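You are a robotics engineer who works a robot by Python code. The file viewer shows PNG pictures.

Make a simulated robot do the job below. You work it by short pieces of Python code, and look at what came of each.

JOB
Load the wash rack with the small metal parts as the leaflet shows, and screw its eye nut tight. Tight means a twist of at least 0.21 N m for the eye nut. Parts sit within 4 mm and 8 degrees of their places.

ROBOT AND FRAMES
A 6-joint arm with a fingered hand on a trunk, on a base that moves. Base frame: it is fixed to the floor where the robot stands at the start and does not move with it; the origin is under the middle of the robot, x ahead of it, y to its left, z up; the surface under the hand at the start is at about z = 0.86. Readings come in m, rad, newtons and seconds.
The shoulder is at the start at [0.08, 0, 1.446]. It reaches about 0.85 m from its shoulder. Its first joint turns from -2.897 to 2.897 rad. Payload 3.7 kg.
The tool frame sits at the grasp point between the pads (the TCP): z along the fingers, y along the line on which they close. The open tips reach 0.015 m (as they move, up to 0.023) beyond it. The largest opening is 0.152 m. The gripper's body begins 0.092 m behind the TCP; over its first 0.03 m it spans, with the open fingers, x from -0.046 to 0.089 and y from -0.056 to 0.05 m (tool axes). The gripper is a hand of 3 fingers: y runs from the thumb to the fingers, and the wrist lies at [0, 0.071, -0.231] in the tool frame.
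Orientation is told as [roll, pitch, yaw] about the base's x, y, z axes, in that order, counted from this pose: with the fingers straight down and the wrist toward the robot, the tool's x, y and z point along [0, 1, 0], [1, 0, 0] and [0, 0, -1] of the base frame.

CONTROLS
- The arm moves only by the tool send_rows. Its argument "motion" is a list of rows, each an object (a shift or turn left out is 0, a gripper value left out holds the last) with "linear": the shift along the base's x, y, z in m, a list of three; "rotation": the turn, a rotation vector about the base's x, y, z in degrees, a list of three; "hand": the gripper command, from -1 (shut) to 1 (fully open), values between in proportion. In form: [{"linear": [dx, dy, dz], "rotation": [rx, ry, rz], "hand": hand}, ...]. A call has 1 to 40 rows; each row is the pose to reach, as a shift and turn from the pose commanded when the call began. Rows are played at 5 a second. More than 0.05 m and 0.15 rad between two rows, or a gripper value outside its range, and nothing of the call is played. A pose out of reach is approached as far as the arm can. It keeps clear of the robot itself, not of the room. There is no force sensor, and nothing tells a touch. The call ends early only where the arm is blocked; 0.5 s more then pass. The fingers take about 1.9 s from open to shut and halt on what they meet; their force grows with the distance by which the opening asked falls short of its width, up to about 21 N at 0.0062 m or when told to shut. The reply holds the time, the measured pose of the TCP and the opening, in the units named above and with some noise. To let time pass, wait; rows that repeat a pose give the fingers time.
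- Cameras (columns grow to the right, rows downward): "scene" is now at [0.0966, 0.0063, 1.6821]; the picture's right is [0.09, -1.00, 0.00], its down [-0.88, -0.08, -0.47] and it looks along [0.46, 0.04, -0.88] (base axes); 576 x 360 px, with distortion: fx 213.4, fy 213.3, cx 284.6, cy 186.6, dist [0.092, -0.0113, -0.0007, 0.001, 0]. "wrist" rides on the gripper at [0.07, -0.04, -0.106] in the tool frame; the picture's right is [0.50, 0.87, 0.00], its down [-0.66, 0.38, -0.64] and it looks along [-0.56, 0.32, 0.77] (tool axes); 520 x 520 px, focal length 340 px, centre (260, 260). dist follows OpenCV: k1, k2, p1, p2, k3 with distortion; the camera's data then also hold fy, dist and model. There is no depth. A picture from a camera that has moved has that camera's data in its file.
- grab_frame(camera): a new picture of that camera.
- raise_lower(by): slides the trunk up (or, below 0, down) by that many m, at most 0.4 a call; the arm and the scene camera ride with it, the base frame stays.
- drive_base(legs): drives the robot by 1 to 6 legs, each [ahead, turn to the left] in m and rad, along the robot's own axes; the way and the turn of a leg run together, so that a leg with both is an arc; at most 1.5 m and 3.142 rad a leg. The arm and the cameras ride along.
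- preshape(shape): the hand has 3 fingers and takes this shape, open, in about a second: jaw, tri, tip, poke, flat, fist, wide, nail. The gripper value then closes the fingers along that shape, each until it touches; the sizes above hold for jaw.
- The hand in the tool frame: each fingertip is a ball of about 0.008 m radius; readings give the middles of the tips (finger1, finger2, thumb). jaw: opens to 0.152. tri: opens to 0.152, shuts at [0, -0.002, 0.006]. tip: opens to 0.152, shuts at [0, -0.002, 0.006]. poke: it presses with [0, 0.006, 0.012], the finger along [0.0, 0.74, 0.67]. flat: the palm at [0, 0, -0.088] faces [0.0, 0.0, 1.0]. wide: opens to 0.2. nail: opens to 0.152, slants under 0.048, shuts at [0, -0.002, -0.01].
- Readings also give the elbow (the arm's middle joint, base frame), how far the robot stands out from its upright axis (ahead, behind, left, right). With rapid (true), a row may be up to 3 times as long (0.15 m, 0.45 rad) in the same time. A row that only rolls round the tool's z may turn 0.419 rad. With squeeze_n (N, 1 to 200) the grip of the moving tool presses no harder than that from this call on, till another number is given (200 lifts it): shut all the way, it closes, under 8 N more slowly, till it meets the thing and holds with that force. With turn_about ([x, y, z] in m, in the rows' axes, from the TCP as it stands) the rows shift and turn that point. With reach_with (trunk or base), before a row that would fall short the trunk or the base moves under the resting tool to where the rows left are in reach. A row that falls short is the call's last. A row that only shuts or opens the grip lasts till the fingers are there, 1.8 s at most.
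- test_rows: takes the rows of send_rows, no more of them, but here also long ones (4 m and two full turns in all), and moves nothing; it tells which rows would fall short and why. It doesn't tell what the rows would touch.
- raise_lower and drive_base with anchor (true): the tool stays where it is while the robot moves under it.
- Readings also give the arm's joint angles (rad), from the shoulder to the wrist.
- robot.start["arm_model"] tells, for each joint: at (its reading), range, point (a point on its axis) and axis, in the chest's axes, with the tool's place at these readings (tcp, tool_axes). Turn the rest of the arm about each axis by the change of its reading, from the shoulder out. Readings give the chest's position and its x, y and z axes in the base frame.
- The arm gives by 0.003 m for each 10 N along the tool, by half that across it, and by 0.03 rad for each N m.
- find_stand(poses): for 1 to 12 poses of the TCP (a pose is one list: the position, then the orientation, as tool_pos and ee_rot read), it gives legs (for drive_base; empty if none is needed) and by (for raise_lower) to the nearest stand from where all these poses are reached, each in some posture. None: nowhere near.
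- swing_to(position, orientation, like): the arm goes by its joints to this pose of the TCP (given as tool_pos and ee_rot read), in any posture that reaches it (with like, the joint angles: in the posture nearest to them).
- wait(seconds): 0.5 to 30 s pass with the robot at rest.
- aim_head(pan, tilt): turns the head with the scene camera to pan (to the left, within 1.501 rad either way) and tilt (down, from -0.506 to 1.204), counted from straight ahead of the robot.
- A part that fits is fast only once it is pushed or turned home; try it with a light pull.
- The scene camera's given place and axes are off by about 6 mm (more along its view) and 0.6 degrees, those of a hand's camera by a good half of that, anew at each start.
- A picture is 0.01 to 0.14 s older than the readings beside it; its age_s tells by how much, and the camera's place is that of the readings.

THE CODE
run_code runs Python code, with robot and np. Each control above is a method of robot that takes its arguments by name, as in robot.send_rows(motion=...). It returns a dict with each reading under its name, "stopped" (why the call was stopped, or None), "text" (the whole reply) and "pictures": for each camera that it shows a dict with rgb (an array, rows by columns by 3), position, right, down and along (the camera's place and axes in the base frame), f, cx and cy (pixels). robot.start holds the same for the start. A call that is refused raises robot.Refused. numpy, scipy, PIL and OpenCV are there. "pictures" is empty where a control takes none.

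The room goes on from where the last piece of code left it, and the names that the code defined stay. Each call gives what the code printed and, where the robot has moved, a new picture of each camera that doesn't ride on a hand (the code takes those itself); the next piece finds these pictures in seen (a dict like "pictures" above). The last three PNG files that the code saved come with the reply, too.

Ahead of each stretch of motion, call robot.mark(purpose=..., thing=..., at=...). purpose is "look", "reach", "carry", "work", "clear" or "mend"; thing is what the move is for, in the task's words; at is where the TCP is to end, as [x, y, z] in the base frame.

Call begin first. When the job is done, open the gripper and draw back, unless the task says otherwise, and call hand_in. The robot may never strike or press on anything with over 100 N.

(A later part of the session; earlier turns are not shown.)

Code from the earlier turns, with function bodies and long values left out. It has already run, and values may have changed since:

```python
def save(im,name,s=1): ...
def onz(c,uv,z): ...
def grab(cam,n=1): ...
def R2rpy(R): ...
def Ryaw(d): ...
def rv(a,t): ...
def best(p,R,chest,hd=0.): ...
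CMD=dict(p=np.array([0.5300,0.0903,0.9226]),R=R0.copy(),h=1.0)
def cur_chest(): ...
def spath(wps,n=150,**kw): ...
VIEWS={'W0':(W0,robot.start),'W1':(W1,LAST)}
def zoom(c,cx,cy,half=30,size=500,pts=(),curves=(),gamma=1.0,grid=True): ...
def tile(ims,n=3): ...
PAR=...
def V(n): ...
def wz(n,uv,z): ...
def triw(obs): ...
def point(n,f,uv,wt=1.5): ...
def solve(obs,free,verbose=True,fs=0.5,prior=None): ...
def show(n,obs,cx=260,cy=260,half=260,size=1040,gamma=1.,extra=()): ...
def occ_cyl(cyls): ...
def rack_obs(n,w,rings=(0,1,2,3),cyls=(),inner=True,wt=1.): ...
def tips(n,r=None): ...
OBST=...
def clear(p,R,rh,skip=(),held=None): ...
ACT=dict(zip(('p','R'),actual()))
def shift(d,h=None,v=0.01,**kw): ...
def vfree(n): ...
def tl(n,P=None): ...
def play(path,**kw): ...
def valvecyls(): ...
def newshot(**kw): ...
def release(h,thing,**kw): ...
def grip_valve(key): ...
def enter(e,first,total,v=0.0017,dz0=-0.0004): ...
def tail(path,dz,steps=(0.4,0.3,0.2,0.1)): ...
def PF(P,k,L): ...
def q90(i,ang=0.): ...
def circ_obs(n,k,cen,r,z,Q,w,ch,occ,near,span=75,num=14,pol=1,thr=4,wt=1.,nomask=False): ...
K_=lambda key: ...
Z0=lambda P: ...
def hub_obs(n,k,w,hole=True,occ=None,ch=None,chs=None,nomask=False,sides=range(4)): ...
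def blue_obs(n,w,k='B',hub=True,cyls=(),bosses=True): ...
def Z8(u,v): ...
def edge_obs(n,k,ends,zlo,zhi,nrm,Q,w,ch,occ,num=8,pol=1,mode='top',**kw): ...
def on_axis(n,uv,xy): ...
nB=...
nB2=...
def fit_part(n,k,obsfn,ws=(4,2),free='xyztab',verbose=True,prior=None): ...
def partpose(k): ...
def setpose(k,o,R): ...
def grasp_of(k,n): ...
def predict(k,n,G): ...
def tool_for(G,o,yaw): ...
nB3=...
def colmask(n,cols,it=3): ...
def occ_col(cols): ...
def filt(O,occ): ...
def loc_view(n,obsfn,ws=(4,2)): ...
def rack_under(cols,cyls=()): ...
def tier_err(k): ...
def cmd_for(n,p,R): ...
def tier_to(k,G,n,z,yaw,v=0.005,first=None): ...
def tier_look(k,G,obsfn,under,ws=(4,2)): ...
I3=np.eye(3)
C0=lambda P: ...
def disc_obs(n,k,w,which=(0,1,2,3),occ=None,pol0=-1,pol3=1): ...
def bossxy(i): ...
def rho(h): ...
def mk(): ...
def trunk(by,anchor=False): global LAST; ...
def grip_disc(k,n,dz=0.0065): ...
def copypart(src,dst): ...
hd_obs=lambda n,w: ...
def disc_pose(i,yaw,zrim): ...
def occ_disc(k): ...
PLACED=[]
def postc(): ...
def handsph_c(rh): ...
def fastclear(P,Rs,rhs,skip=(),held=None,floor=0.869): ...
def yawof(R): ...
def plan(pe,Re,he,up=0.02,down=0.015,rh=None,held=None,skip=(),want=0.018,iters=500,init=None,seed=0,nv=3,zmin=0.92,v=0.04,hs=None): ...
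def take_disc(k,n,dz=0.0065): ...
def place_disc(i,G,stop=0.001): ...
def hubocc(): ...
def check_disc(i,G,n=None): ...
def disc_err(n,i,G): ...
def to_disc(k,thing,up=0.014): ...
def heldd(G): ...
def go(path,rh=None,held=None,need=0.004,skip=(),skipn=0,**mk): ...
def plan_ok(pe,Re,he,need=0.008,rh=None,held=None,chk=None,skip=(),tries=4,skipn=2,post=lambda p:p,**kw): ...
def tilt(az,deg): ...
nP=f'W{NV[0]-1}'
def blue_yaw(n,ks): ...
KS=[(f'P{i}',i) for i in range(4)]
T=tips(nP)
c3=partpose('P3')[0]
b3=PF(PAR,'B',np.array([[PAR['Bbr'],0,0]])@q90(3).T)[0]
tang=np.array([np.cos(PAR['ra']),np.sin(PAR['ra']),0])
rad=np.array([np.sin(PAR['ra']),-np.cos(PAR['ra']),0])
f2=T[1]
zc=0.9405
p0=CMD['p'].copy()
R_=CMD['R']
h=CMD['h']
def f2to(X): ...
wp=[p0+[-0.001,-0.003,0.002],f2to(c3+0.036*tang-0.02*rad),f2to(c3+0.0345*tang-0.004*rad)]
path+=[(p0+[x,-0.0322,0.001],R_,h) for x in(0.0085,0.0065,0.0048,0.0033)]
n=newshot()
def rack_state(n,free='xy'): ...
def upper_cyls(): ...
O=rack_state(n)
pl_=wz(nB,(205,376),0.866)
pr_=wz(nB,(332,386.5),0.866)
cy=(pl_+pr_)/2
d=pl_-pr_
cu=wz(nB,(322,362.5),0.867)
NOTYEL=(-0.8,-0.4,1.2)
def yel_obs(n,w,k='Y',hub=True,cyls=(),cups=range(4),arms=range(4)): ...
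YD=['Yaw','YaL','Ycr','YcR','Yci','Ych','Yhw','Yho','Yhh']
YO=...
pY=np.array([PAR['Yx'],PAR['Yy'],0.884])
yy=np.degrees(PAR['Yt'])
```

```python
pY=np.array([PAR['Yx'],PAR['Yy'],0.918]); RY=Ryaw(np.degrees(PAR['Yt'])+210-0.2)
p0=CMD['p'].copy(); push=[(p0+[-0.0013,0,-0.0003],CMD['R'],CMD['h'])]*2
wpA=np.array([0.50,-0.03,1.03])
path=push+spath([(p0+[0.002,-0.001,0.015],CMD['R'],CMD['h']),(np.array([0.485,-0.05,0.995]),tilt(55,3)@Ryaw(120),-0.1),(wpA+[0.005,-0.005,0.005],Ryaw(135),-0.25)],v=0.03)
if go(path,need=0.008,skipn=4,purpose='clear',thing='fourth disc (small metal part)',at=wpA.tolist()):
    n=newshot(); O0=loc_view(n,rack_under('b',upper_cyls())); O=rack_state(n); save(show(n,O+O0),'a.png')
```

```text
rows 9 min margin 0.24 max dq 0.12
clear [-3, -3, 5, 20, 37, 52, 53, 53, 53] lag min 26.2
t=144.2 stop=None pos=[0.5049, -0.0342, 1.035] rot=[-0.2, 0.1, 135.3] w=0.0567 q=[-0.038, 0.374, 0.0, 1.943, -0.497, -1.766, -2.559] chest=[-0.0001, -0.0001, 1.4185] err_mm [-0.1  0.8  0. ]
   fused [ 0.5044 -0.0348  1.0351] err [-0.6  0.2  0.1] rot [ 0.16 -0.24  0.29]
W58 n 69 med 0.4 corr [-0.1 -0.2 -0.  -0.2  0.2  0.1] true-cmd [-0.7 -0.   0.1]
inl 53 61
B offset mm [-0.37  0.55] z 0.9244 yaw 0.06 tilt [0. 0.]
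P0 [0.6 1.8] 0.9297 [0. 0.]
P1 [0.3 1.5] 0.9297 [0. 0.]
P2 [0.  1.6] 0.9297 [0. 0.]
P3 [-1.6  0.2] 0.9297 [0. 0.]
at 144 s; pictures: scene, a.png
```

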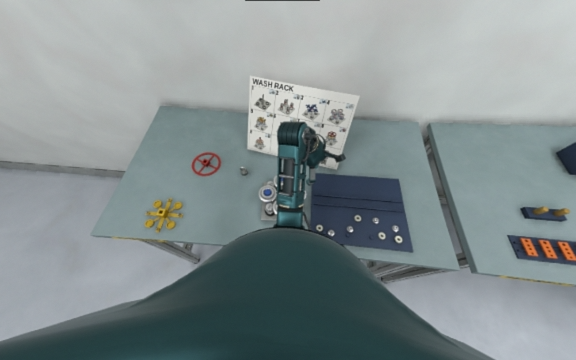

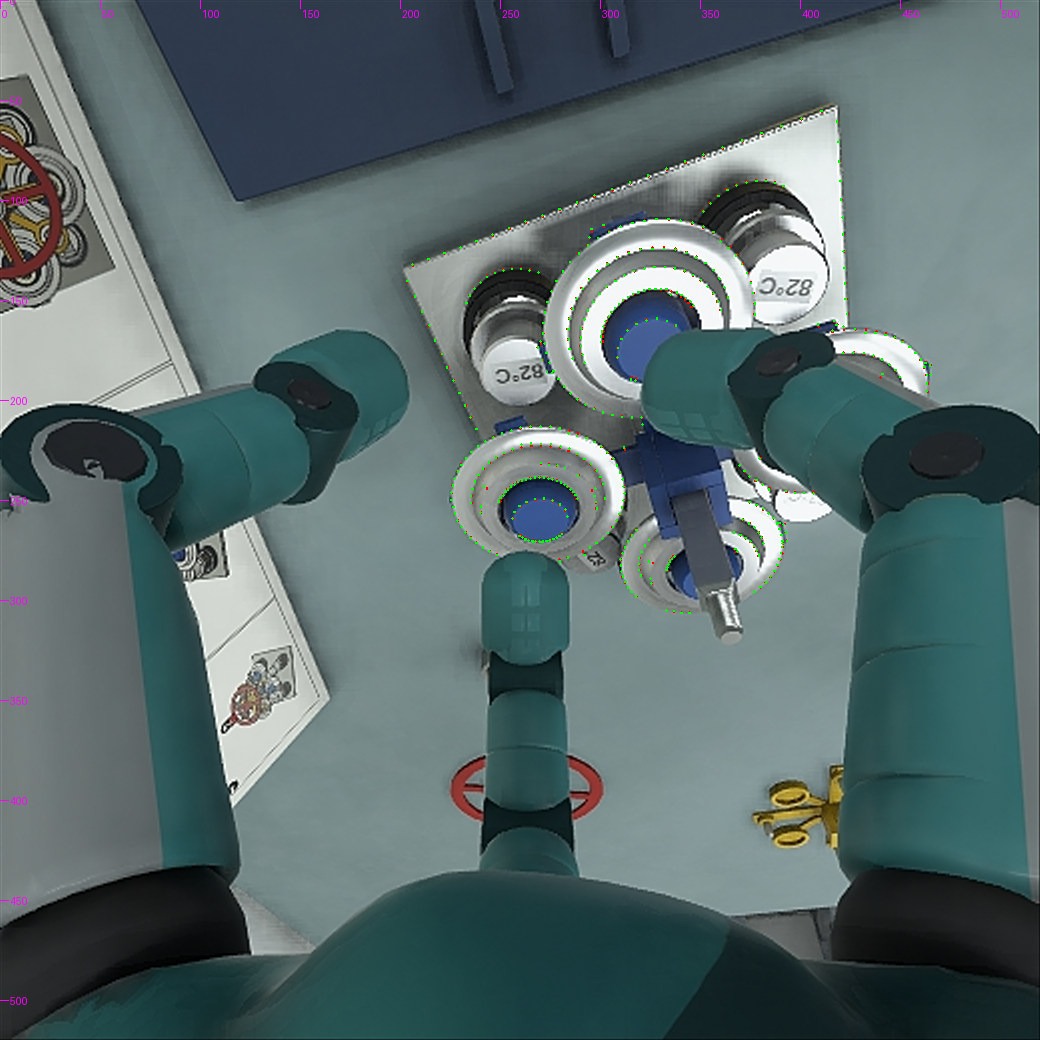

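```python
nR1=n
path=spath([(np.array([0.515,0.05,1.05]),Ryaw(148),-0.3),(np.array([0.47,0.22,1.03]),Ryaw(172),-0.36),(np.array([0.385,0.45,0.965]),Ryaw(204),-0.4),(pY+[0,-0.001,0.016],RY,-0.4),(pY-[0,0.0007,0],RY,-0.4)],v=0.04,w=0.125)
if go(path,need=0.012,purpose='reach',thing='yellow tier of the wash rack',at=[float(pY[0]),float(pY[1]),0.886]):
    nY=newshot()
    for w in(4,3,2):
        YO=yel_obs(nB,w,hub=False)+yel_obs(nB2,w,hub=False)+yel_obs(nB3,w)+yel_obs(nY,w)
        solve(YO,['Yx','Yy','Yt']+YD+vfree(nY),fs=max(.5,w/4),verbose=w==2)
    save(show(nY,YO,262,170,190,1100),'a.png')
```

```text
rows 19 min margin 0.22 max dq 0.16
clear [51, 46, 35, 20, 30, 55, 84, 225, 238, 251, 267, 285, 307, 320, 336, 350, 356, 351, 348] lag min 18.1
t=148.5 stop=None pos=[0.3659, 0.4996, 0.9188] rot=[-0.3, -0.1, -150.1] w=0.0459 q=[-1.121, 0.731, 0.0, 0.827, -0.442, -1.0, -2.407] chest=[0.0009, 0.0007, 1.418] err_mm [0.2 0.6 0.8]
   fused [0.3651 0.4997 0.919 ] err [-0.6  0.7  1. ] rot [ 0.11  0.22 -0.05]
n 560 med|r| 0.13 out 0.01 Yx=0.3657(0.1) Yy=0.4994(0.2) Yt=0.0035(1.1) Yaw=0.0071(0.1) YaL=0.0701(0.1) Ycr=0.0560(0.1) YcR=0.0154(0.0) Yci=0.0119(0.1) Ych=0.0075(0.1) Yhw=0.0128(0.1) Yho=0.0067(0.1) Yhh=0.0284(0.2) W59_x=0.0002(0.1) W59_y=0.0005(0.2) W59_z=-0.0001(0.2) W59_a=0.0002(0.8) W59_b=-0.0000(0.8) W59_c=-0.0000(0.7)
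at 148 s; pictures: scene, a.png
```

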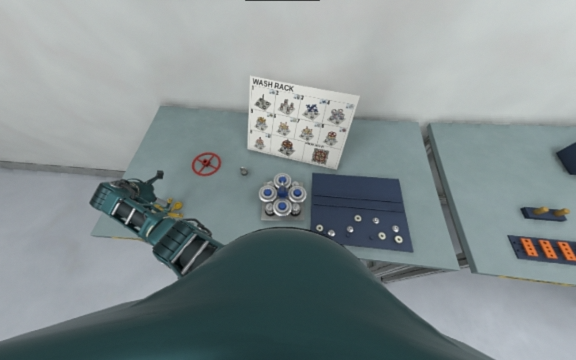

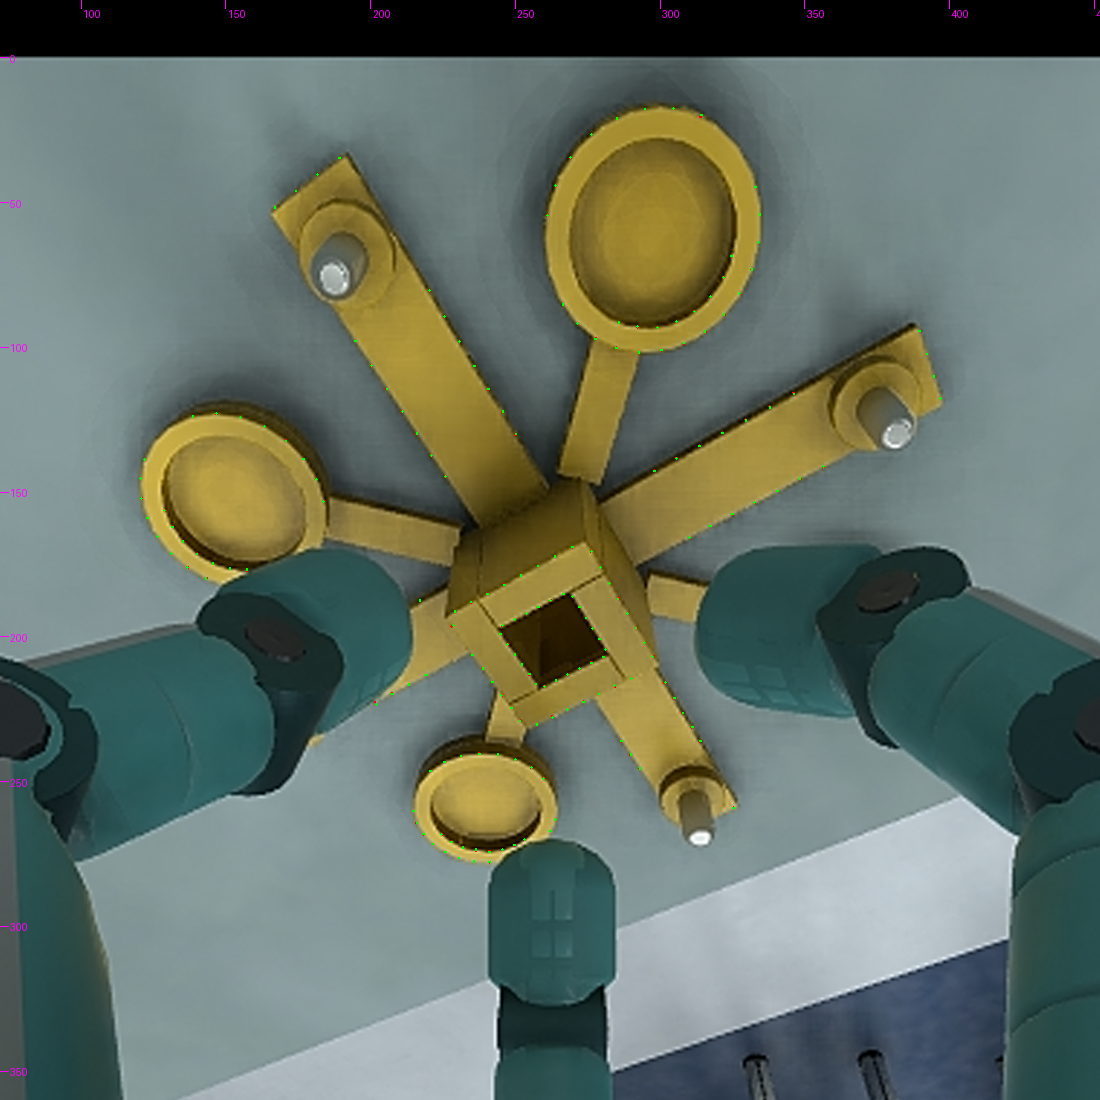

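```python
BIAS=np.array([0.0,0.0008,0.0])
def approach(g,n,h,R=None,v=0.013,gain=0.3):
    e=tl(n)[0]-V(n)['cmd']['p']; c=g-BIAS-gain*(e-BIAS)
    play(spath([(c,CMD['R'] if R is None else R,h)],v=v)); d=ACT['p']-g; print('off mm',(d*1e3).round(1)); return d
g=np.array([PAR['Yx'],PAR['Yy'],PAR['Yz']+PAR['Yhh']-0.003])
d=approach(g,nY,-0.45)
if np.linalg.norm(d)<0.003:
    r=play([(CMD['p'],CMD['R'],-1)],squeeze_n=12); print(r['fingertips']); nY2=newshot()
    O=fit_part(nY2,'Y',yel_obs,ws=(6,3,2)); GY=grasp_of('Y',nY2); print(GY[0]); save(show(nY2,O,262,200,200,1000),'a.png')
    PAR['Yz0']=0.86
    for uv in((187.5,76),(381,129.5),(313.5,268.5)):
        pass
```

```text
t=149.8 stop=None pos=[0.3659, 0.5007, 0.8845] rot=[-0.3, -0.1, -150.2] w=0.0419 q=[-1.121, 0.798, 0.0, 0.562, -0.513, -0.822, -2.29] chest=[0.0009, 0.0005, 1.418] err_mm [ 0.   2.2 -0.6]
   fused [0.366  0.5017 0.8854] err [0.1 3.2 0.3] rot [ 0.21  0.2  -0.09]
off mm [0.3 2.3 0. ]
t=150.9 stop=None pos=[0.3658, 0.5003, 0.8841] rot=[-0.3, -0.1, -150.2] w=0.0276 q=[-1.121, 0.796, 0.0, 0.564, -0.513, -0.822, -2.292] chest=[0.0009, 0.0004, 1.4179] err_mm [-0.1  1.8 -1. ]
   fused [0.366  0.5009 0.8851] err [ 0.1  2.4 -0.1] rot [ 0.18  0.19 -0.06]
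[[0.0177, 0.0099, 0.0056], [-0.0193, 0.0111, 0.0062], [-0.0003, -0.0222, 0.0058]]
n 167 med|r| 0.09 out 0.0 Yx=0.3662(0.1) Yy=0.4996(0.1) Yz=0.8607(0.1) Yt=-0.0010(1.1) Ya=0.0008(1.7) Yb=-0.0007(1.8)
[0.0014 0.0004 0.0243]
at 151 s; pictures: scene, a.png
```

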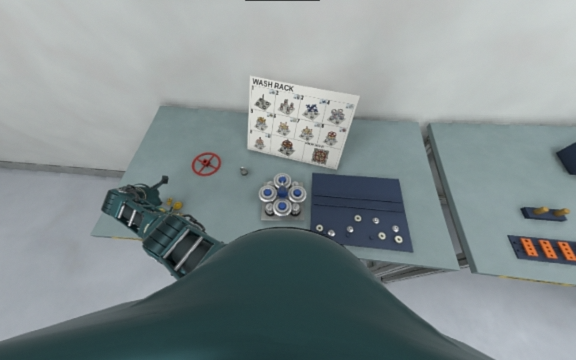

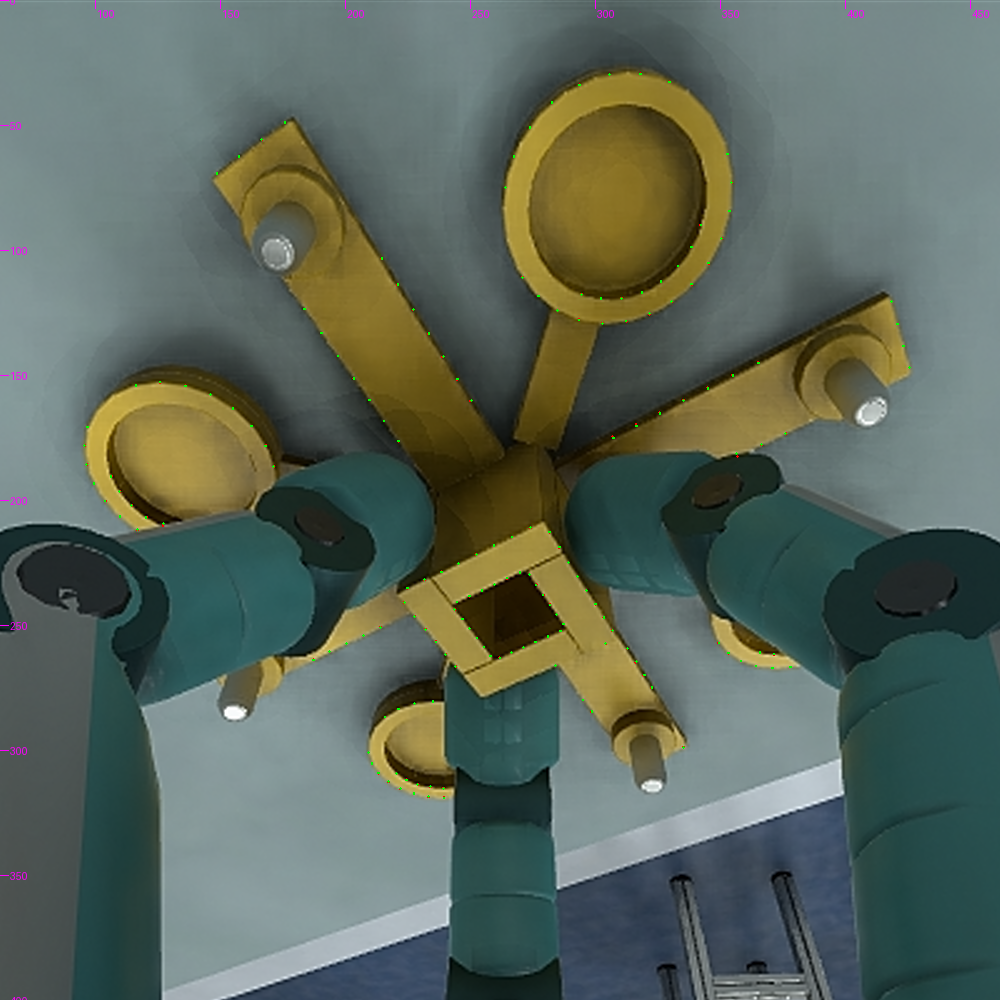

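```python
PAR['Yph']=0.019; PO=[]
for uv in((172.5,101),(410.5,164),(322.5,313.5),(156,284.5)):
    X=wz(nY2,uv,0.879); i=int(np.argmin([np.linalg.norm(PF(PAR,'Y',np.array([[0.06,0,0.019]])@q90(i).T)[0]-X) for i in range(4)]))
    PO.append(point(nY2,lambda P,i=i:PF(P,'Y',np.array([[P['Ypr'],0,P['Yph']]])@q90(i).T)[0],uv))
solve(PO,['Ypr','Yph'])
robot.mark(purpose='carry',thing='yellow tier of the wash rack',at=[PAR['rx'],PAR['ry'],0.983])
trunk(0.058)
HELDY=np.array([[*(GY[0]+GY[1]@q90(i,a)@[r,0,0.004]),s] for i in range(4) for a,r,s in((0,0.03,0.005),(0,0.064,0.006),(np.pi/4,0.045,0.005),(np.pi/4,0.067,0.005),(0.55,0.056,0.005),(1.02,0.056,0.005))])
YAWY=PAR['ra']-np.pi/2
pe,Re=tool_for(GY,[PAR['rx'],PAR['ry'],1.025],YAWY); print(pe,np.degrees(R2rpy(Re)))
Re=rv([0,0,1],np.radians(-0.1))@Re; pe=pe-BIAS
path=tail(spath([(np.array([0.39,0.40,0.99]),Ryaw(194),-1),(np.array([0.45,0.17,1.056]),Ryaw(145),-1),(pe+[0,0.012,0.014],Re,-1),(pe+[0,0,0.007],Re,-1)],v=0.04,w=0.12),0.007,(0.4,0.35,0.25))
if go(path,0.022,HELDY,need=0.004,purpose='carry',thing='yellow tier of the wash rack',at=[PAR['rx'],PAR['ry'],0.983]):
    n=newshot(fn='a.png')
```

```text
n 8 med|r| 0.31 out 0.0 Ypr=0.0600(0.2) Yph=0.0188(0.2)
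t=152.1 stop=None pos=[0.3661, 0.5003, 0.9426] rot=[-0.3, -0.1, -150.1] w=0.027 q=[-1.119, 0.785, 0.0, 0.599, -0.503, -0.845, -2.309] chest=[-0.0006, 0.0005, 1.4722] 
   fused [0.3662 0.5004 0.9427] err [ 0.3  1.9 -0.4] rot [ 0.1   0.21 -0.1 ]
[0.4656 0.046  1.0493] [ -0.2323  -0.135  124.9681]
rows 20 min margin 0.09 max dq 0.2
clear [325, 318, 309, 294, 279, 269, 263, 252, 243, 235, 80, 45, 19, 19, 18, 24, 24, 23, 21, 20] lag min 15.1
t=156.6 stop=None pos=[0.4654, 0.0477, 1.049] rot=[-0.1, -0.1, 125.4] w=0.0272 q=[-0.295, 0.281, 0.0, 1.918, -0.686, -1.861, -2.21] chest=[-0.0001, 0.0, 1.473] err_mm [-0.2  2.5 -0.3]
   fused [0.4653 0.0473 1.0495] err [-0.3  2.1  0.2] rot [-0.07  0.13  0.45]
at 157 s; pictures: scene, a.png
```

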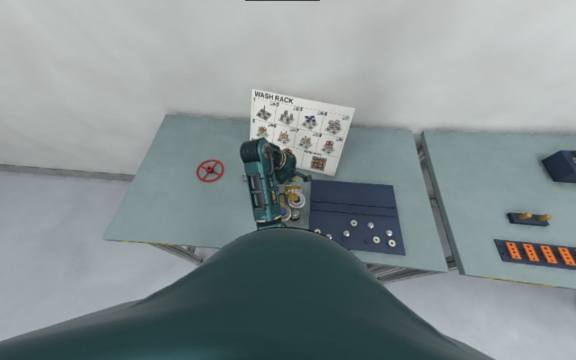

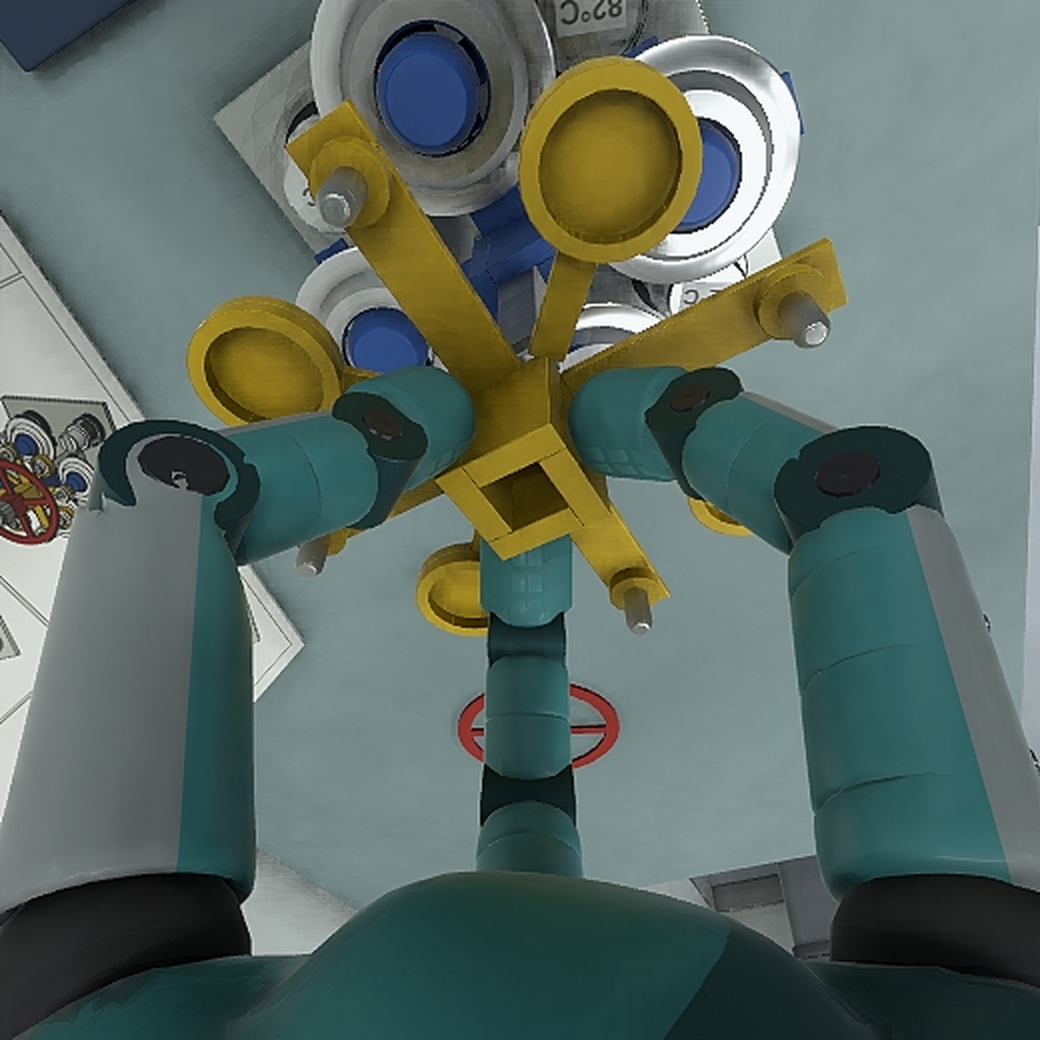

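```python
def under2(cols):
    oc=occ_col(cols); ocb=occ_col(cols+'b')
    def f(n,w):
        O=filt(rack_obs(n,w,cyls=valvecyls()+upper_cyls(),inner=False),ocb); ho=hubocc()
        B=[circ_obs(n,'B',lambda P:(P['Bbr'],0),K_('Bbt'),K_('Bbh'),q90(i),min(w,3),None,ho,1,80,12,-1,wt=.6) for i in range(4)]
        for k in PLACED: B+=[dict(o,wt=.4) for o in disc_obs(n,k,min(w,3),(0,3),pol0=0,pol3=0,occ=ho)]
        return O+filt(B,oc)
    return f
O1=loc_view(n,under2('y')); predict('Y',n,GY); O2=fit_part(n,'Y',yel_obs,ws=(6,3,2)); G2=grasp_of('Y',n); print((G2[0]-GY[0])*1e3); GY=G2; o=tier_err('Y')
save(show(n,O1+O2,263,180,210,1000),'b.png')
def cmd_for(n,p,R,gain=0.6):
    pt,Rt=tl(n); k=V(n)['cmd']; e=pt-k['p']; return p-BIAS-gain*(e-BIAS),R@Rt.T@k['R']
if np.linalg.norm(o[:2]-[PAR['rx'],PAR['ry']])<0.004:
    tier_to('Y',GY,n,1.009,YAWY,first=0.003)
    n,GY,o,O=tier_look('Y',GY,yel_obs,under2('y')); save(show(n,O,263,180,210,1000),'a.png')
```

```text
W61 n 136 med 0.43 corr [ 0.8  0.7  0.4  0.8 -0.6  0.4] true-cmd [0.5 2.8 0.5]
n 166 med|r| 0.16 out 0.04 Yx=0.4661(0.1) Yy=0.0473(0.1) Yz=1.0255(0.1) Yt=-1.4737(1.3) Ya=-0.0158(1.8) Yb=0.0170(1.8)
[-0.862  -0.9958 -0.0055]
Y offset mm [1.76 1.67] z 1.0255 yaw 0.54 tilt [-0.9   0.97]
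t=157.9 stop=None pos=[0.4617, 0.0464, 1.0335] rot=[-1.6, -0.2, 124.6] w=0.0272 q=[-0.29, 0.236, 0.0, 1.915, -0.668, -1.813, -2.154] chest=[-0.0002, -0.0001, 1.473] err_mm [-2.   2.4  0.5]
   fused [0.4618 0.0464 1.0331] err [-1.9  2.5  0.1] rot [ 0.02 -0.11  0.23]
W62 n 141 med 0.41 corr [ 0.5  0.3  0.2  0.3 -0.2  0.4] true-cmd [-1.4  2.8  0.3]
Y offset mm [-1.62  0.75] z 1.009 yaw -0.23 tilt [ 0.01 -0.17]
   in hand [ 0.0006 -0.0006  0.0243] slip mm [ 0.1 -0.  -0. ] deg [0.  0.1 0. ]
at 158 s; pictures: scene, b.png, a.png
```

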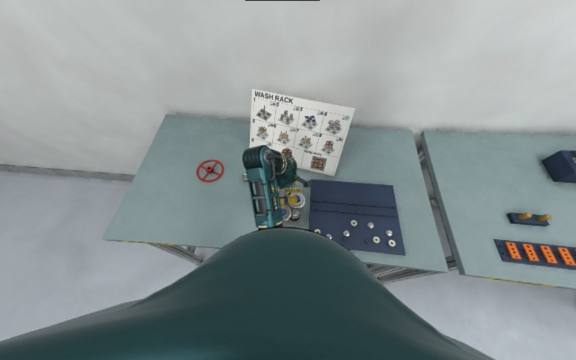

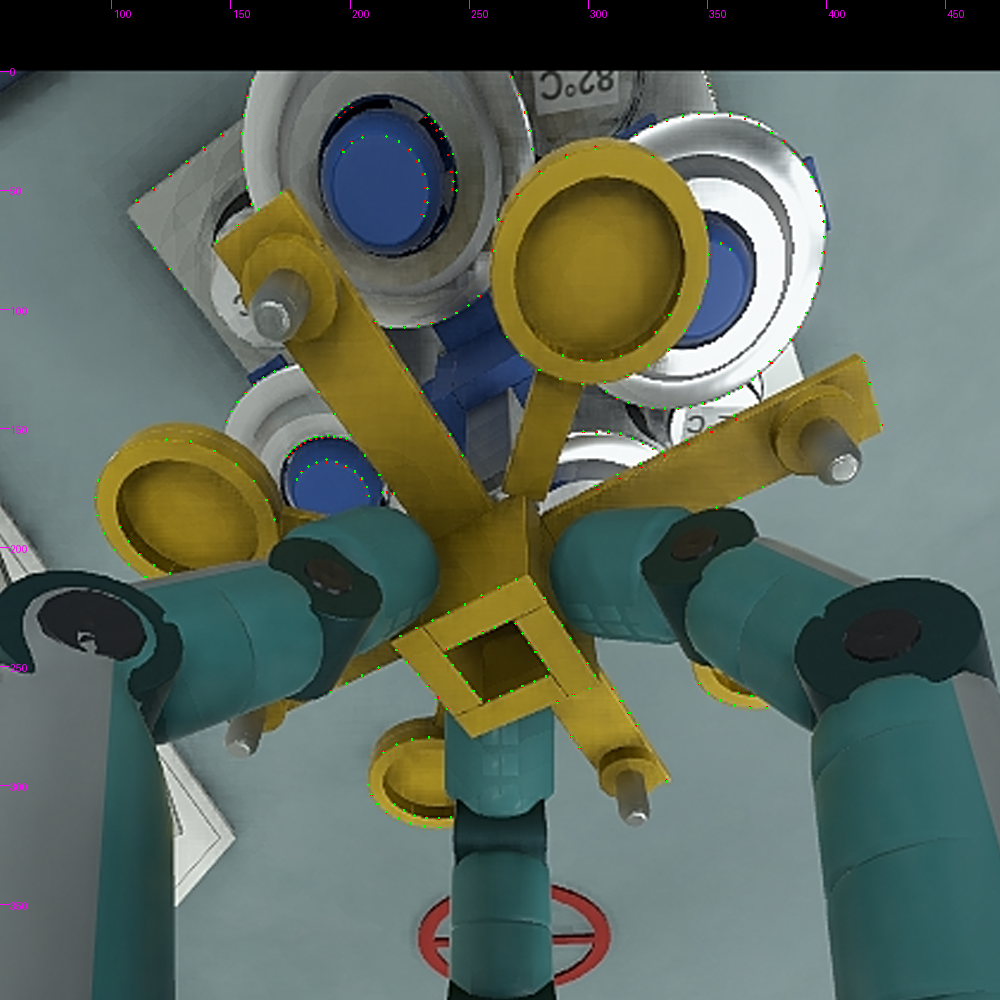

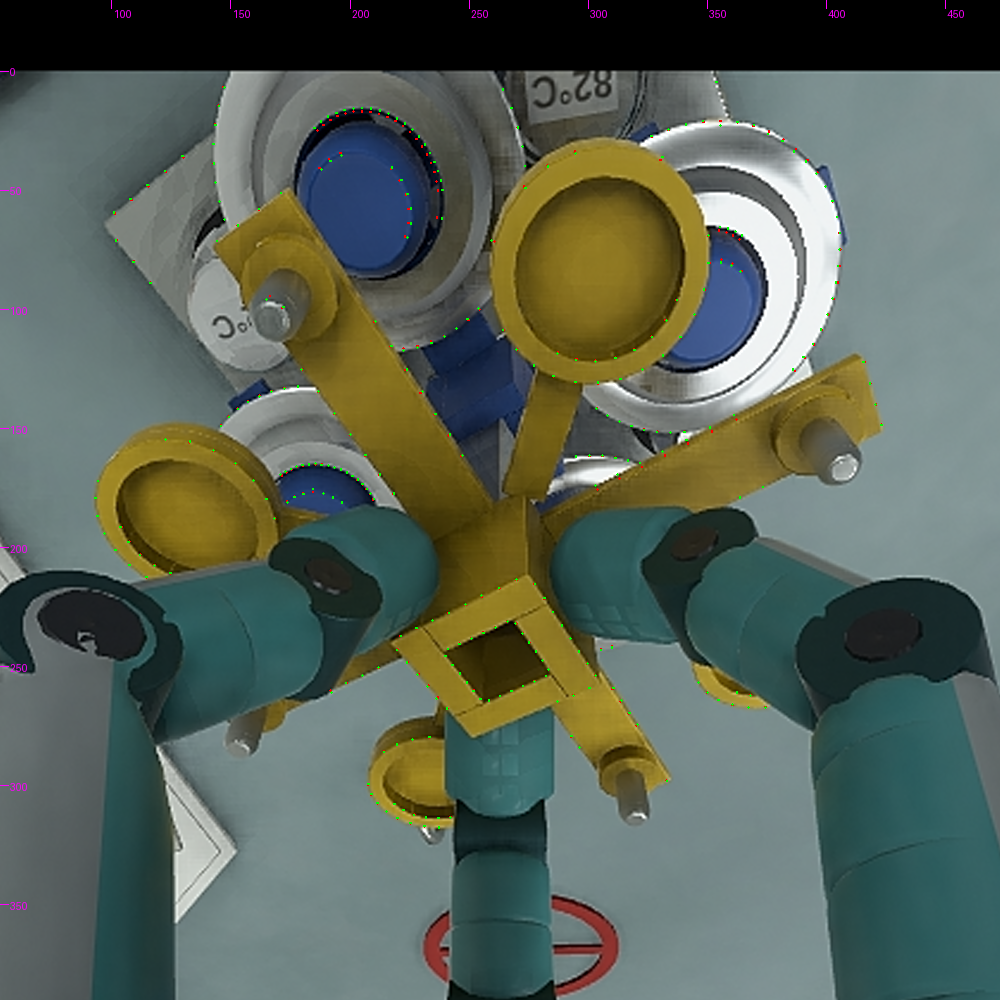

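```python
BIAS=np.array([0.0,0.002,0.0])
tier_to('Y',GY,n,0.994,YAWY,v=0.004,first=0.0015)
n,GY,o,O=tier_look('Y',GY,yel_obs,under2('y'))
ZY=PAR['z1']+PAR['Bhh']; print(ZY)
if abs(o[2]-0.994)<0.002:
    tier_to('Y',GY,n,ZY+0.0012,YAWY,v=0.007)
    n,GY,o,O=tier_look('Y',GY,lambda n,w:yel_obs(n,w,cyls=postc()),under2('y'))
save(show(n,O,263,200,210,1000),'a.png')
```

```text
t=159.4 stop=None pos=[0.4655, 0.0469, 1.0176] rot=[-1.5, -0.3, 124.5] w=0.0274 q=[-0.286, 0.227, 0.0, 1.868, -0.66, -1.768, -2.121] chest=[-0.0018, 0.0003, 1.4739] err_mm [ 0.7  3.4 -0.5]
   fused [0.4644 0.046  1.0186] err [-0.4  2.5  0.4] rot [-0.01 -0.17 -0.05]
W63 n 109 med 0.47 corr [ 0.5  0.3  0.1  0.3 -0.2  0.4] true-cmd [0.1 2.8 0.6]
Y offset mm [0.43 0.27] z 0.9945 yaw -0.18 tilt [-0.2   0.91]
   in hand [ 0.001  -0.0004  0.0242] slip mm [ 0.4  0.2 -0.1] deg [-0.4  0.9 -0.1]
0.9583432448064001
t=161.1 stop=None pos=[0.4644, 0.0455, 0.9834] rot=[-2.6, -0.2, 125.1] w=0.0274 q=[-0.281, 0.178, 0.0, 1.798, -0.639, -1.653, -2.047] chest=[-0.0013, 0.0005, 1.4739] err_mm [ 0.4  2.  -0. ]
   fused [0.4639 0.0452 0.984 ] err [-0.1  1.7  0.6] rot [ 0.3  -0.13  0.3 ]
W64 n 143 med 0.6 corr [0.1 0.4 0.1 0.3 0.2 0.1] true-cmd [-0.   2.1  0.7]
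Y offset mm [ 0.33 -0.14] z 0.9597 yaw 0.17 tilt [ 0.38 -0.83]
   in hand [ 0.0006 -0.0006  0.0243] slip mm [-0.4 -0.2  0.2] deg [ 0.5 -0.8  0.1]
at 161 s; pictures: scene, a.png
```

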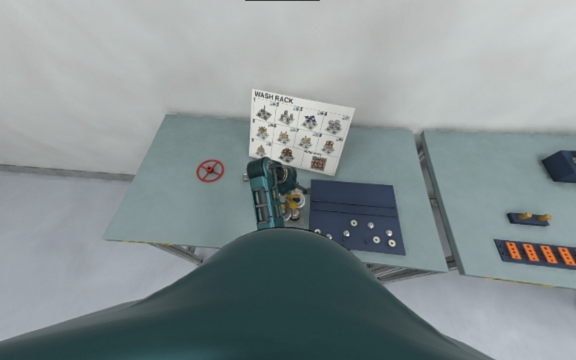

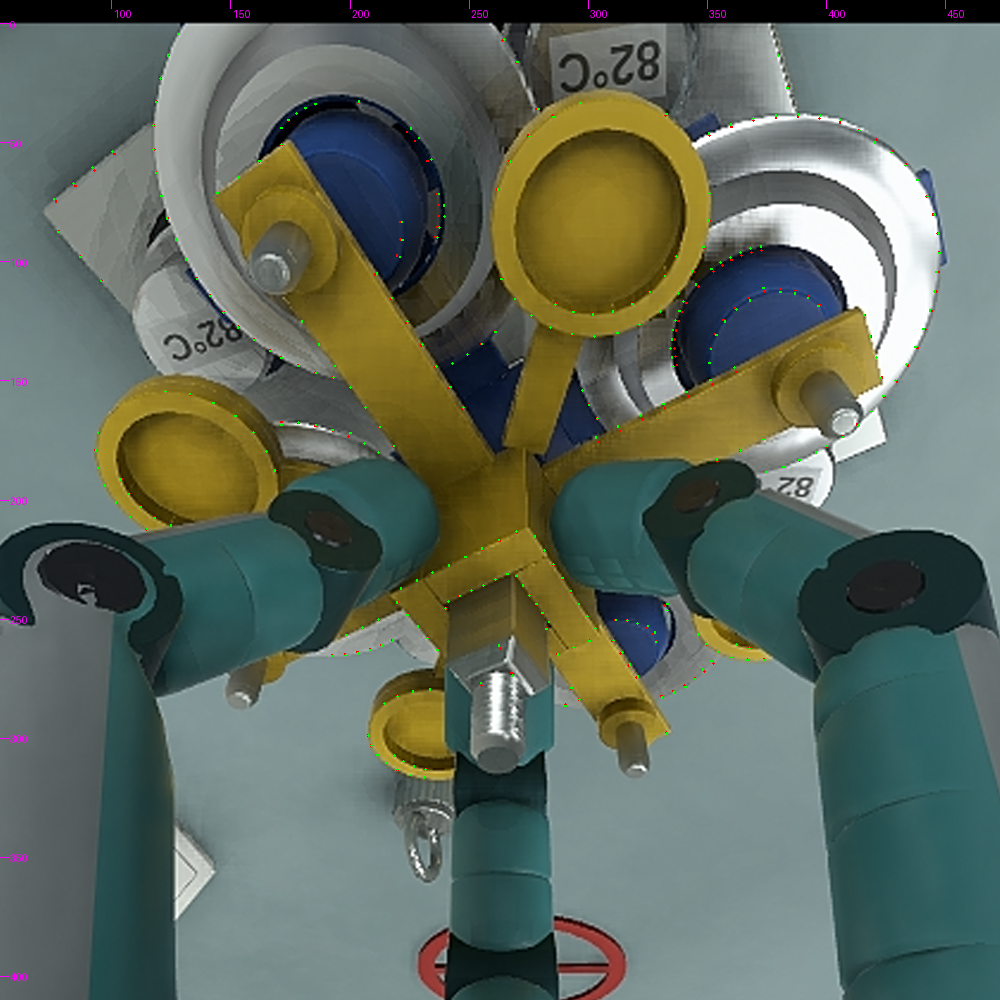

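```python
shift(np.array([0,0,-0.0017]),v=0.003)
release(-0.43,'yellow tier of the wash rack')
nY3=newshot(); O1=loc_view(nY3,under2('y')); O2=fit_part(nY3,'Y',lambda n,w:yel_obs(n,w,cyls=postc()),ws=(6,3,2)); tier_err('Y')
S6=grab('scene',12); save(zoom(S6,358,215,50,1000),'a.png')
print([(n,tl(n)[0].round(3).tolist()) for n in VIEWS if tl(n)[0][1]<-0.19 and abs(yawof(tl(n)[1])-90)<3])
```

```text
t=162.0 stop=None pos=[0.4635, 0.0458, 0.9813] rot=[-2.6, -0.2, 125.0] w=0.0275 q=[-0.281, 0.176, 0.0, 1.791, -0.637, -1.646, -2.042] chest=[-0.0015, 0.0005, 1.474] err_mm [-0.5  2.3 -0.4]
   fused [0.4633 0.0454 0.9821] err [-0.7  1.9  0.4] rot [ 0.32 -0.15  0.25]
t=163.2 stop=None pos=[0.4632, 0.0466, 0.9807] rot=[-2.6, -0.3, 125.0] w=0.0441 q=[-0.281, 0.175, 0.0, 1.791, -0.637, -1.644, -2.04] chest=[-0.0017, 0.0004, 1.4739] err_mm [-0.8  3.1 -1. ]
   fused [0.4632 0.0464 0.9815] err [-0.8  2.9 -0.2] rot [ 0.4  -0.18  0.32]
W65 n 154 med 0.73 corr [ 0.6 -0.1 -0.2 -0.3 -0.1  0.2] true-cmd [-0.2  2.7 -0.4]
n 158 med|r| 0.19 out 0.05 Yx=0.4647(0.1) Yy=0.0461(0.1) Yz=0.9582(0.1) Yt=-1.4790(1.3) Ya=0.0002(1.7) Yb=-0.0005(1.9)
Y offset mm [0.33 0.43] z 0.9582 yaw 0.24 tilt [ 0.01 -0.03]
[('W36', [0.479, -0.376, 0.972]), ('W37', [0.479, -0.376, 0.912]), ('W38', [0.479, -0.377, 0.884]), ('W42', [0.479, -0.293, 0.905]), ('W43', [0.477, -0.292, 0.884]), ('W47', [0.478, -0.207, 0.904]), ('W48', [0.479, -0.208, 0.884])]
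at 163 s; pictures: scene, a.png
```

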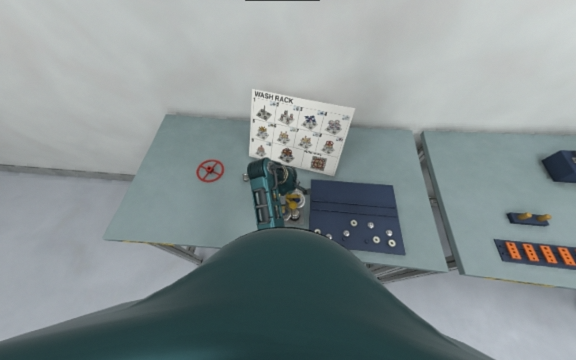

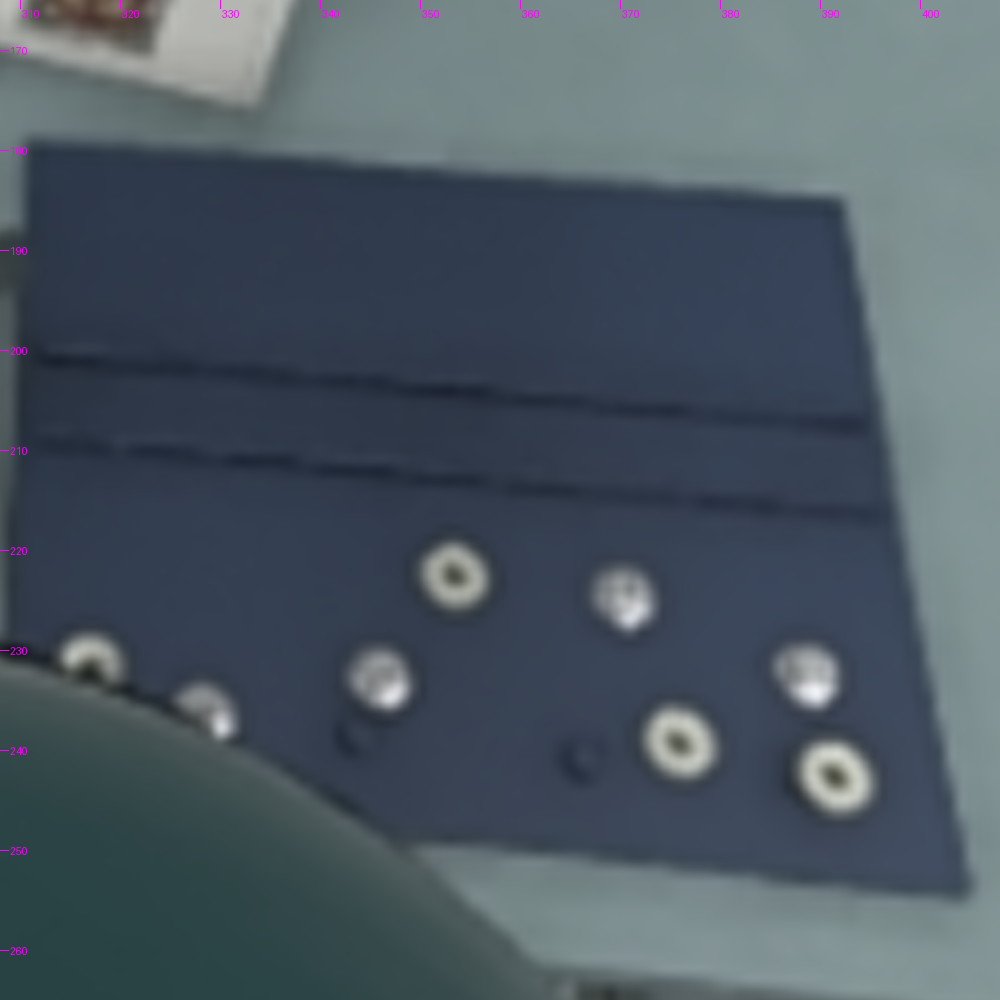

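```python
save(tile([zoom(V('W36'),485,155,28,520),zoom(V('W43'),450,148,45,520),zoom(V('W42'),425,125,45,520),zoom(V('W36'),409,100,28,520),zoom(V('W38'),487,165,40,520),zoom(V('W43'),302,42,48,520)],3),'a.png')
```

```text
at 163 s; pictures: a.png
```

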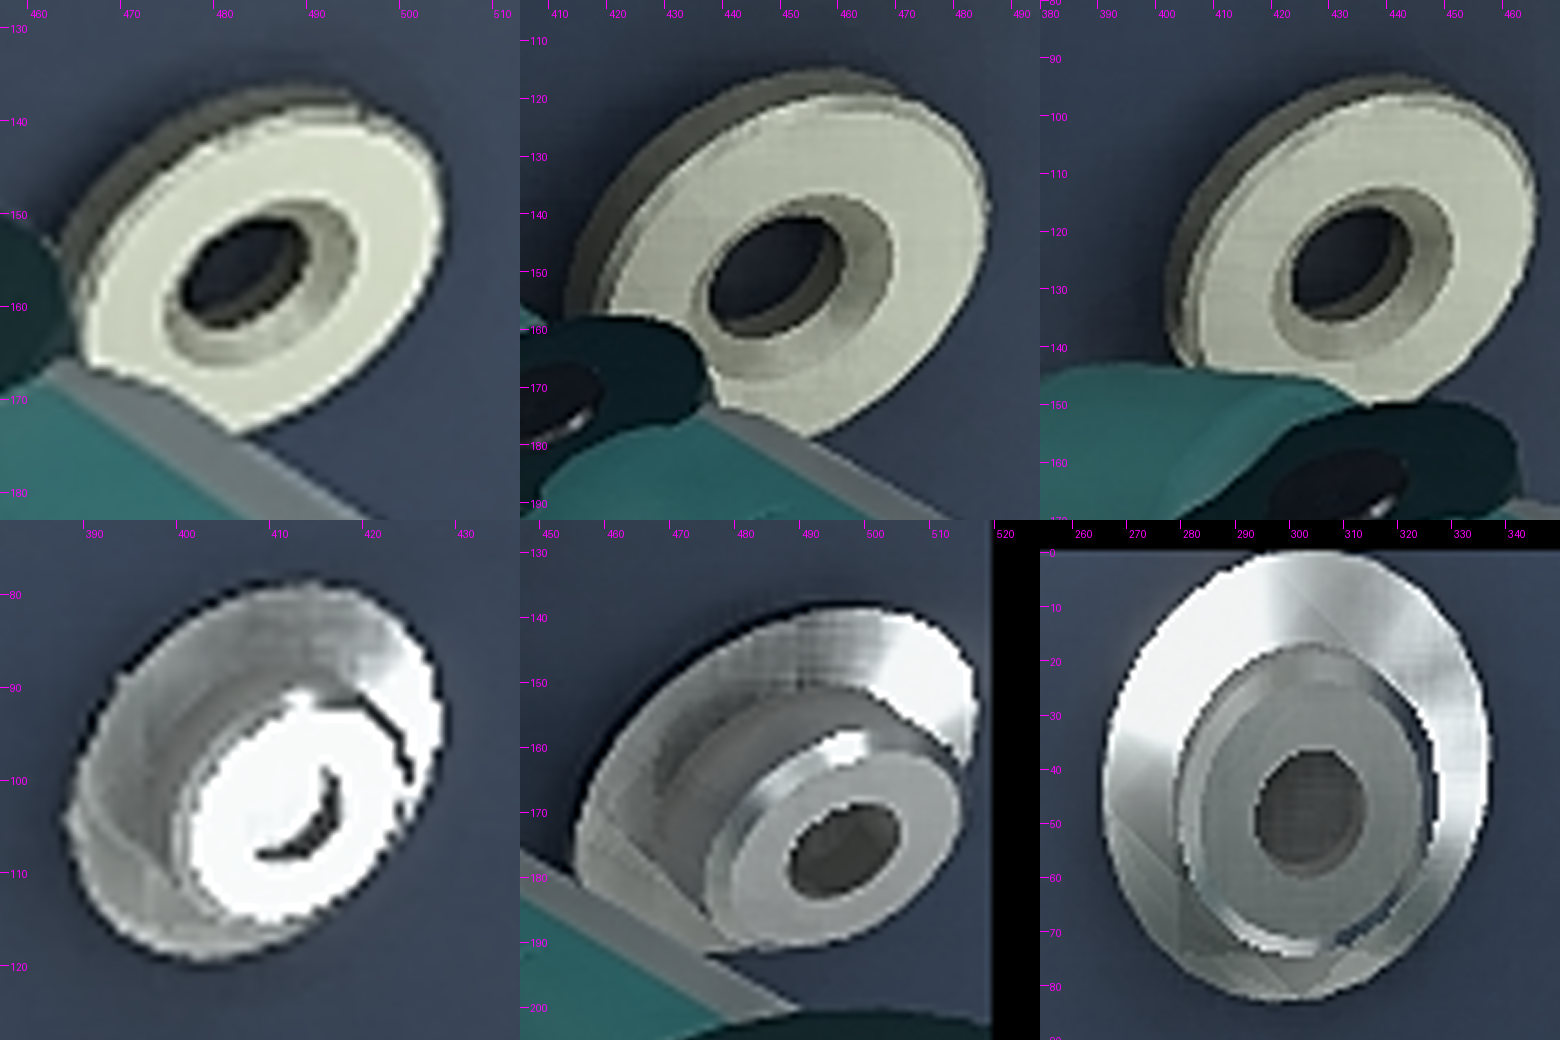

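```python
xw,e_=triw([('W36',(485,157.3)),('W43',(451.8,152.5)),('W42',(436,127))]); xc,e2=triw([('W38',(496.5,175.5)),('W43',(304,48)),('W36',(412.5,103.5))]); print(xw,e_,xc,e2)
print('cap base',triw([('W36',(408.5,99)),('W43',(301.5,41))]))
def newpart(k,x): PAR.update({k+'x':x[0],k+'y':x[1],k+'z':x[2],k+'t':0.,k+'a':0.,k+'b':0.})
PAR.update(wR=0.012,wH=0.005,wc=0.0058,wh=0.004,wd=0.002,cR=0.011,cz0=0.001,cn=0.0068,cH=xc[2]-0.868,co=0.003)
newpart('A0',xw-[0,0,0.005]); newpart('C0',np.r_[xc[:2],0.868])
def wash_obs(n,k,w,occ=None,bg=-1,nomask=False):
    O=[circ_obs(n,k,C0,K_('wR'),lambda P:P['wH']-0.0005,I3,w,None,occ,0,100,26,bg,thr=5,nomask=nomask),
       circ_obs(n,k,C0,K_('wR'),lambda P:P['wH']-0.0005,I3,min(w,3),None,occ,1,60,14,-1,thr=5,nomask=nomask,wt=.5),
       circ_obs(n,k,C0,K_('wc'),K_('wH'),I3,min(w,3),None,occ,0,170,26,1,thr=2.5,nomask=nomask),
       circ_obs(n,k,C0,K_('wh'),lambda P:P['wH']-P['wd'],I3,min(w,3),None,occ,0,170,26,1,thr=5,nomask=nomask)]
    return O
def washbot(n,k,w): return [circ_obs(n,k,C0,K_('wR'),lambda P:0.0005,I3,w,(1,0,-1),None,1,50,14,-1,thr=1.5,wt=.5)]
def cap_obs(n,k,w,occ=None,bg=-1,nomask=False):
    return [circ_obs(n,k,C0,K_('cR'),K_('cz0'),I3,w,None,occ,1,115,36,bg,thr=5,nomask=nomask),
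            circ_obs(n,k,C0,K_('co'),K_('cH'),I3,min(w,3),None,occ,0,170,16,1,thr=3,nomask=nomask),
            circ_obs(n,k,C0,K_('cn'),lambda P:P['cH']-0.0008,I3,min(w,2),None,occ,0,60,12,0,thr=5,nomask=nomask,wt=.5)]
for w in(5,3,2):
    WO=sum([wash_obs(n,'A0',w)+washbot(n,'A0',min(w,3)) for n in('W36','W42','W43','W47','W48')],[]); solve(WO,['A0x','A0y','A0z','wR','wH','wc','wh','wd'],fs=max(.5,w/4),verbose=w==2)
    CO=sum([cap_obs(n,'C0',w) for n in('W36','W37','W38','W42','W43')],[]); solve(CO,['C0x','C0y','C0z','cR','cn','cH','co'],fs=max(.5,w/4),verbose=w==2)
save(tile([show('W43',WO,450,148,45,520),show('W36',WO,485,155,28,520),show('W38',CO,487,165,40,520),show('W43',CO,302,42,48,520)],2),'a.png')
zw=PAR['A0z']+PAR['wH']; zc=PAR['C0z']+0.004
corr=np.array([PAR['A0x'],PAR['A0y'],zw])-onz(S6,[(353.5,222.5)],zw); print(corr,np.array([PAR['C0x'],PAR['C0y'],zc])-onz(S6,[(370.5,224.8)],zc))
for k,uv in dict(A1=(376,239.2),A2=(391.5,242.6),A3=(317.2,231.7)).items(): newpart(k,onz(S6,[uv],zw)+corr-[0,0,PAR['wH']]); print(k,partpose(k)[0])
for k,uv in dict(C1=(388.8,232.6),C2=(346,232.8),C3=(328.3,236.4)).items(): newpart(k,onz(S6,[uv],zc)+corr-[0,0,0.004]); print(k,partpose(k)[0])
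for uv in((343.5,239),(366,240.7)): print('peg',onz(S6,[uv],0.871)+corr)
```

```text
[ 0.4128 -0.2489  0.8747] [0.2, 0.2, 0.0] [ 0.4126 -0.3154  0.8784] [0.2, 0.2, 0.4]
cap base (array([ 0.4121, -0.3156,  0.8708]), [0.1, 0.1])
n 370 med|r| 0.31 out 0.08 A0x=0.4131(0.0) A0y=-0.2495(0.0) A0z=0.8699(0.2) wR=0.0117(0.0) wH=0.0059(0.3) wc=0.0060(0.0) wh=0.0040(0.0) wd=0.0019(0.1)
n 268 med|r| 0.32 out 0.03 C0x=0.4127(0.0) C0y=-0.3153(0.1) C0z=0.8697(0.1) cR=0.0110(0.0) cn=0.0069(0.1) cH=0.0090(0.1) co=0.0029(0.0)
[ 0.0154 -0.0065  0.    ] [ 0.017  -0.0063  0.    ]
A1 [ 0.3549 -0.3293  0.8699]
A2 [ 0.3482 -0.3845  0.8699]
A3 [ 0.3609 -0.1063  0.8699]
C1 [ 0.3868 -0.3812  0.8697]
C2 [ 0.3685 -0.2186  0.8697]
C3 [ 0.3472 -0.1498  0.8697]
peg [ 0.3438 -0.2085  0.871 ]
peg [ 0.3464 -0.2932  0.871 ]
at 163 s; pictures: a.png
```

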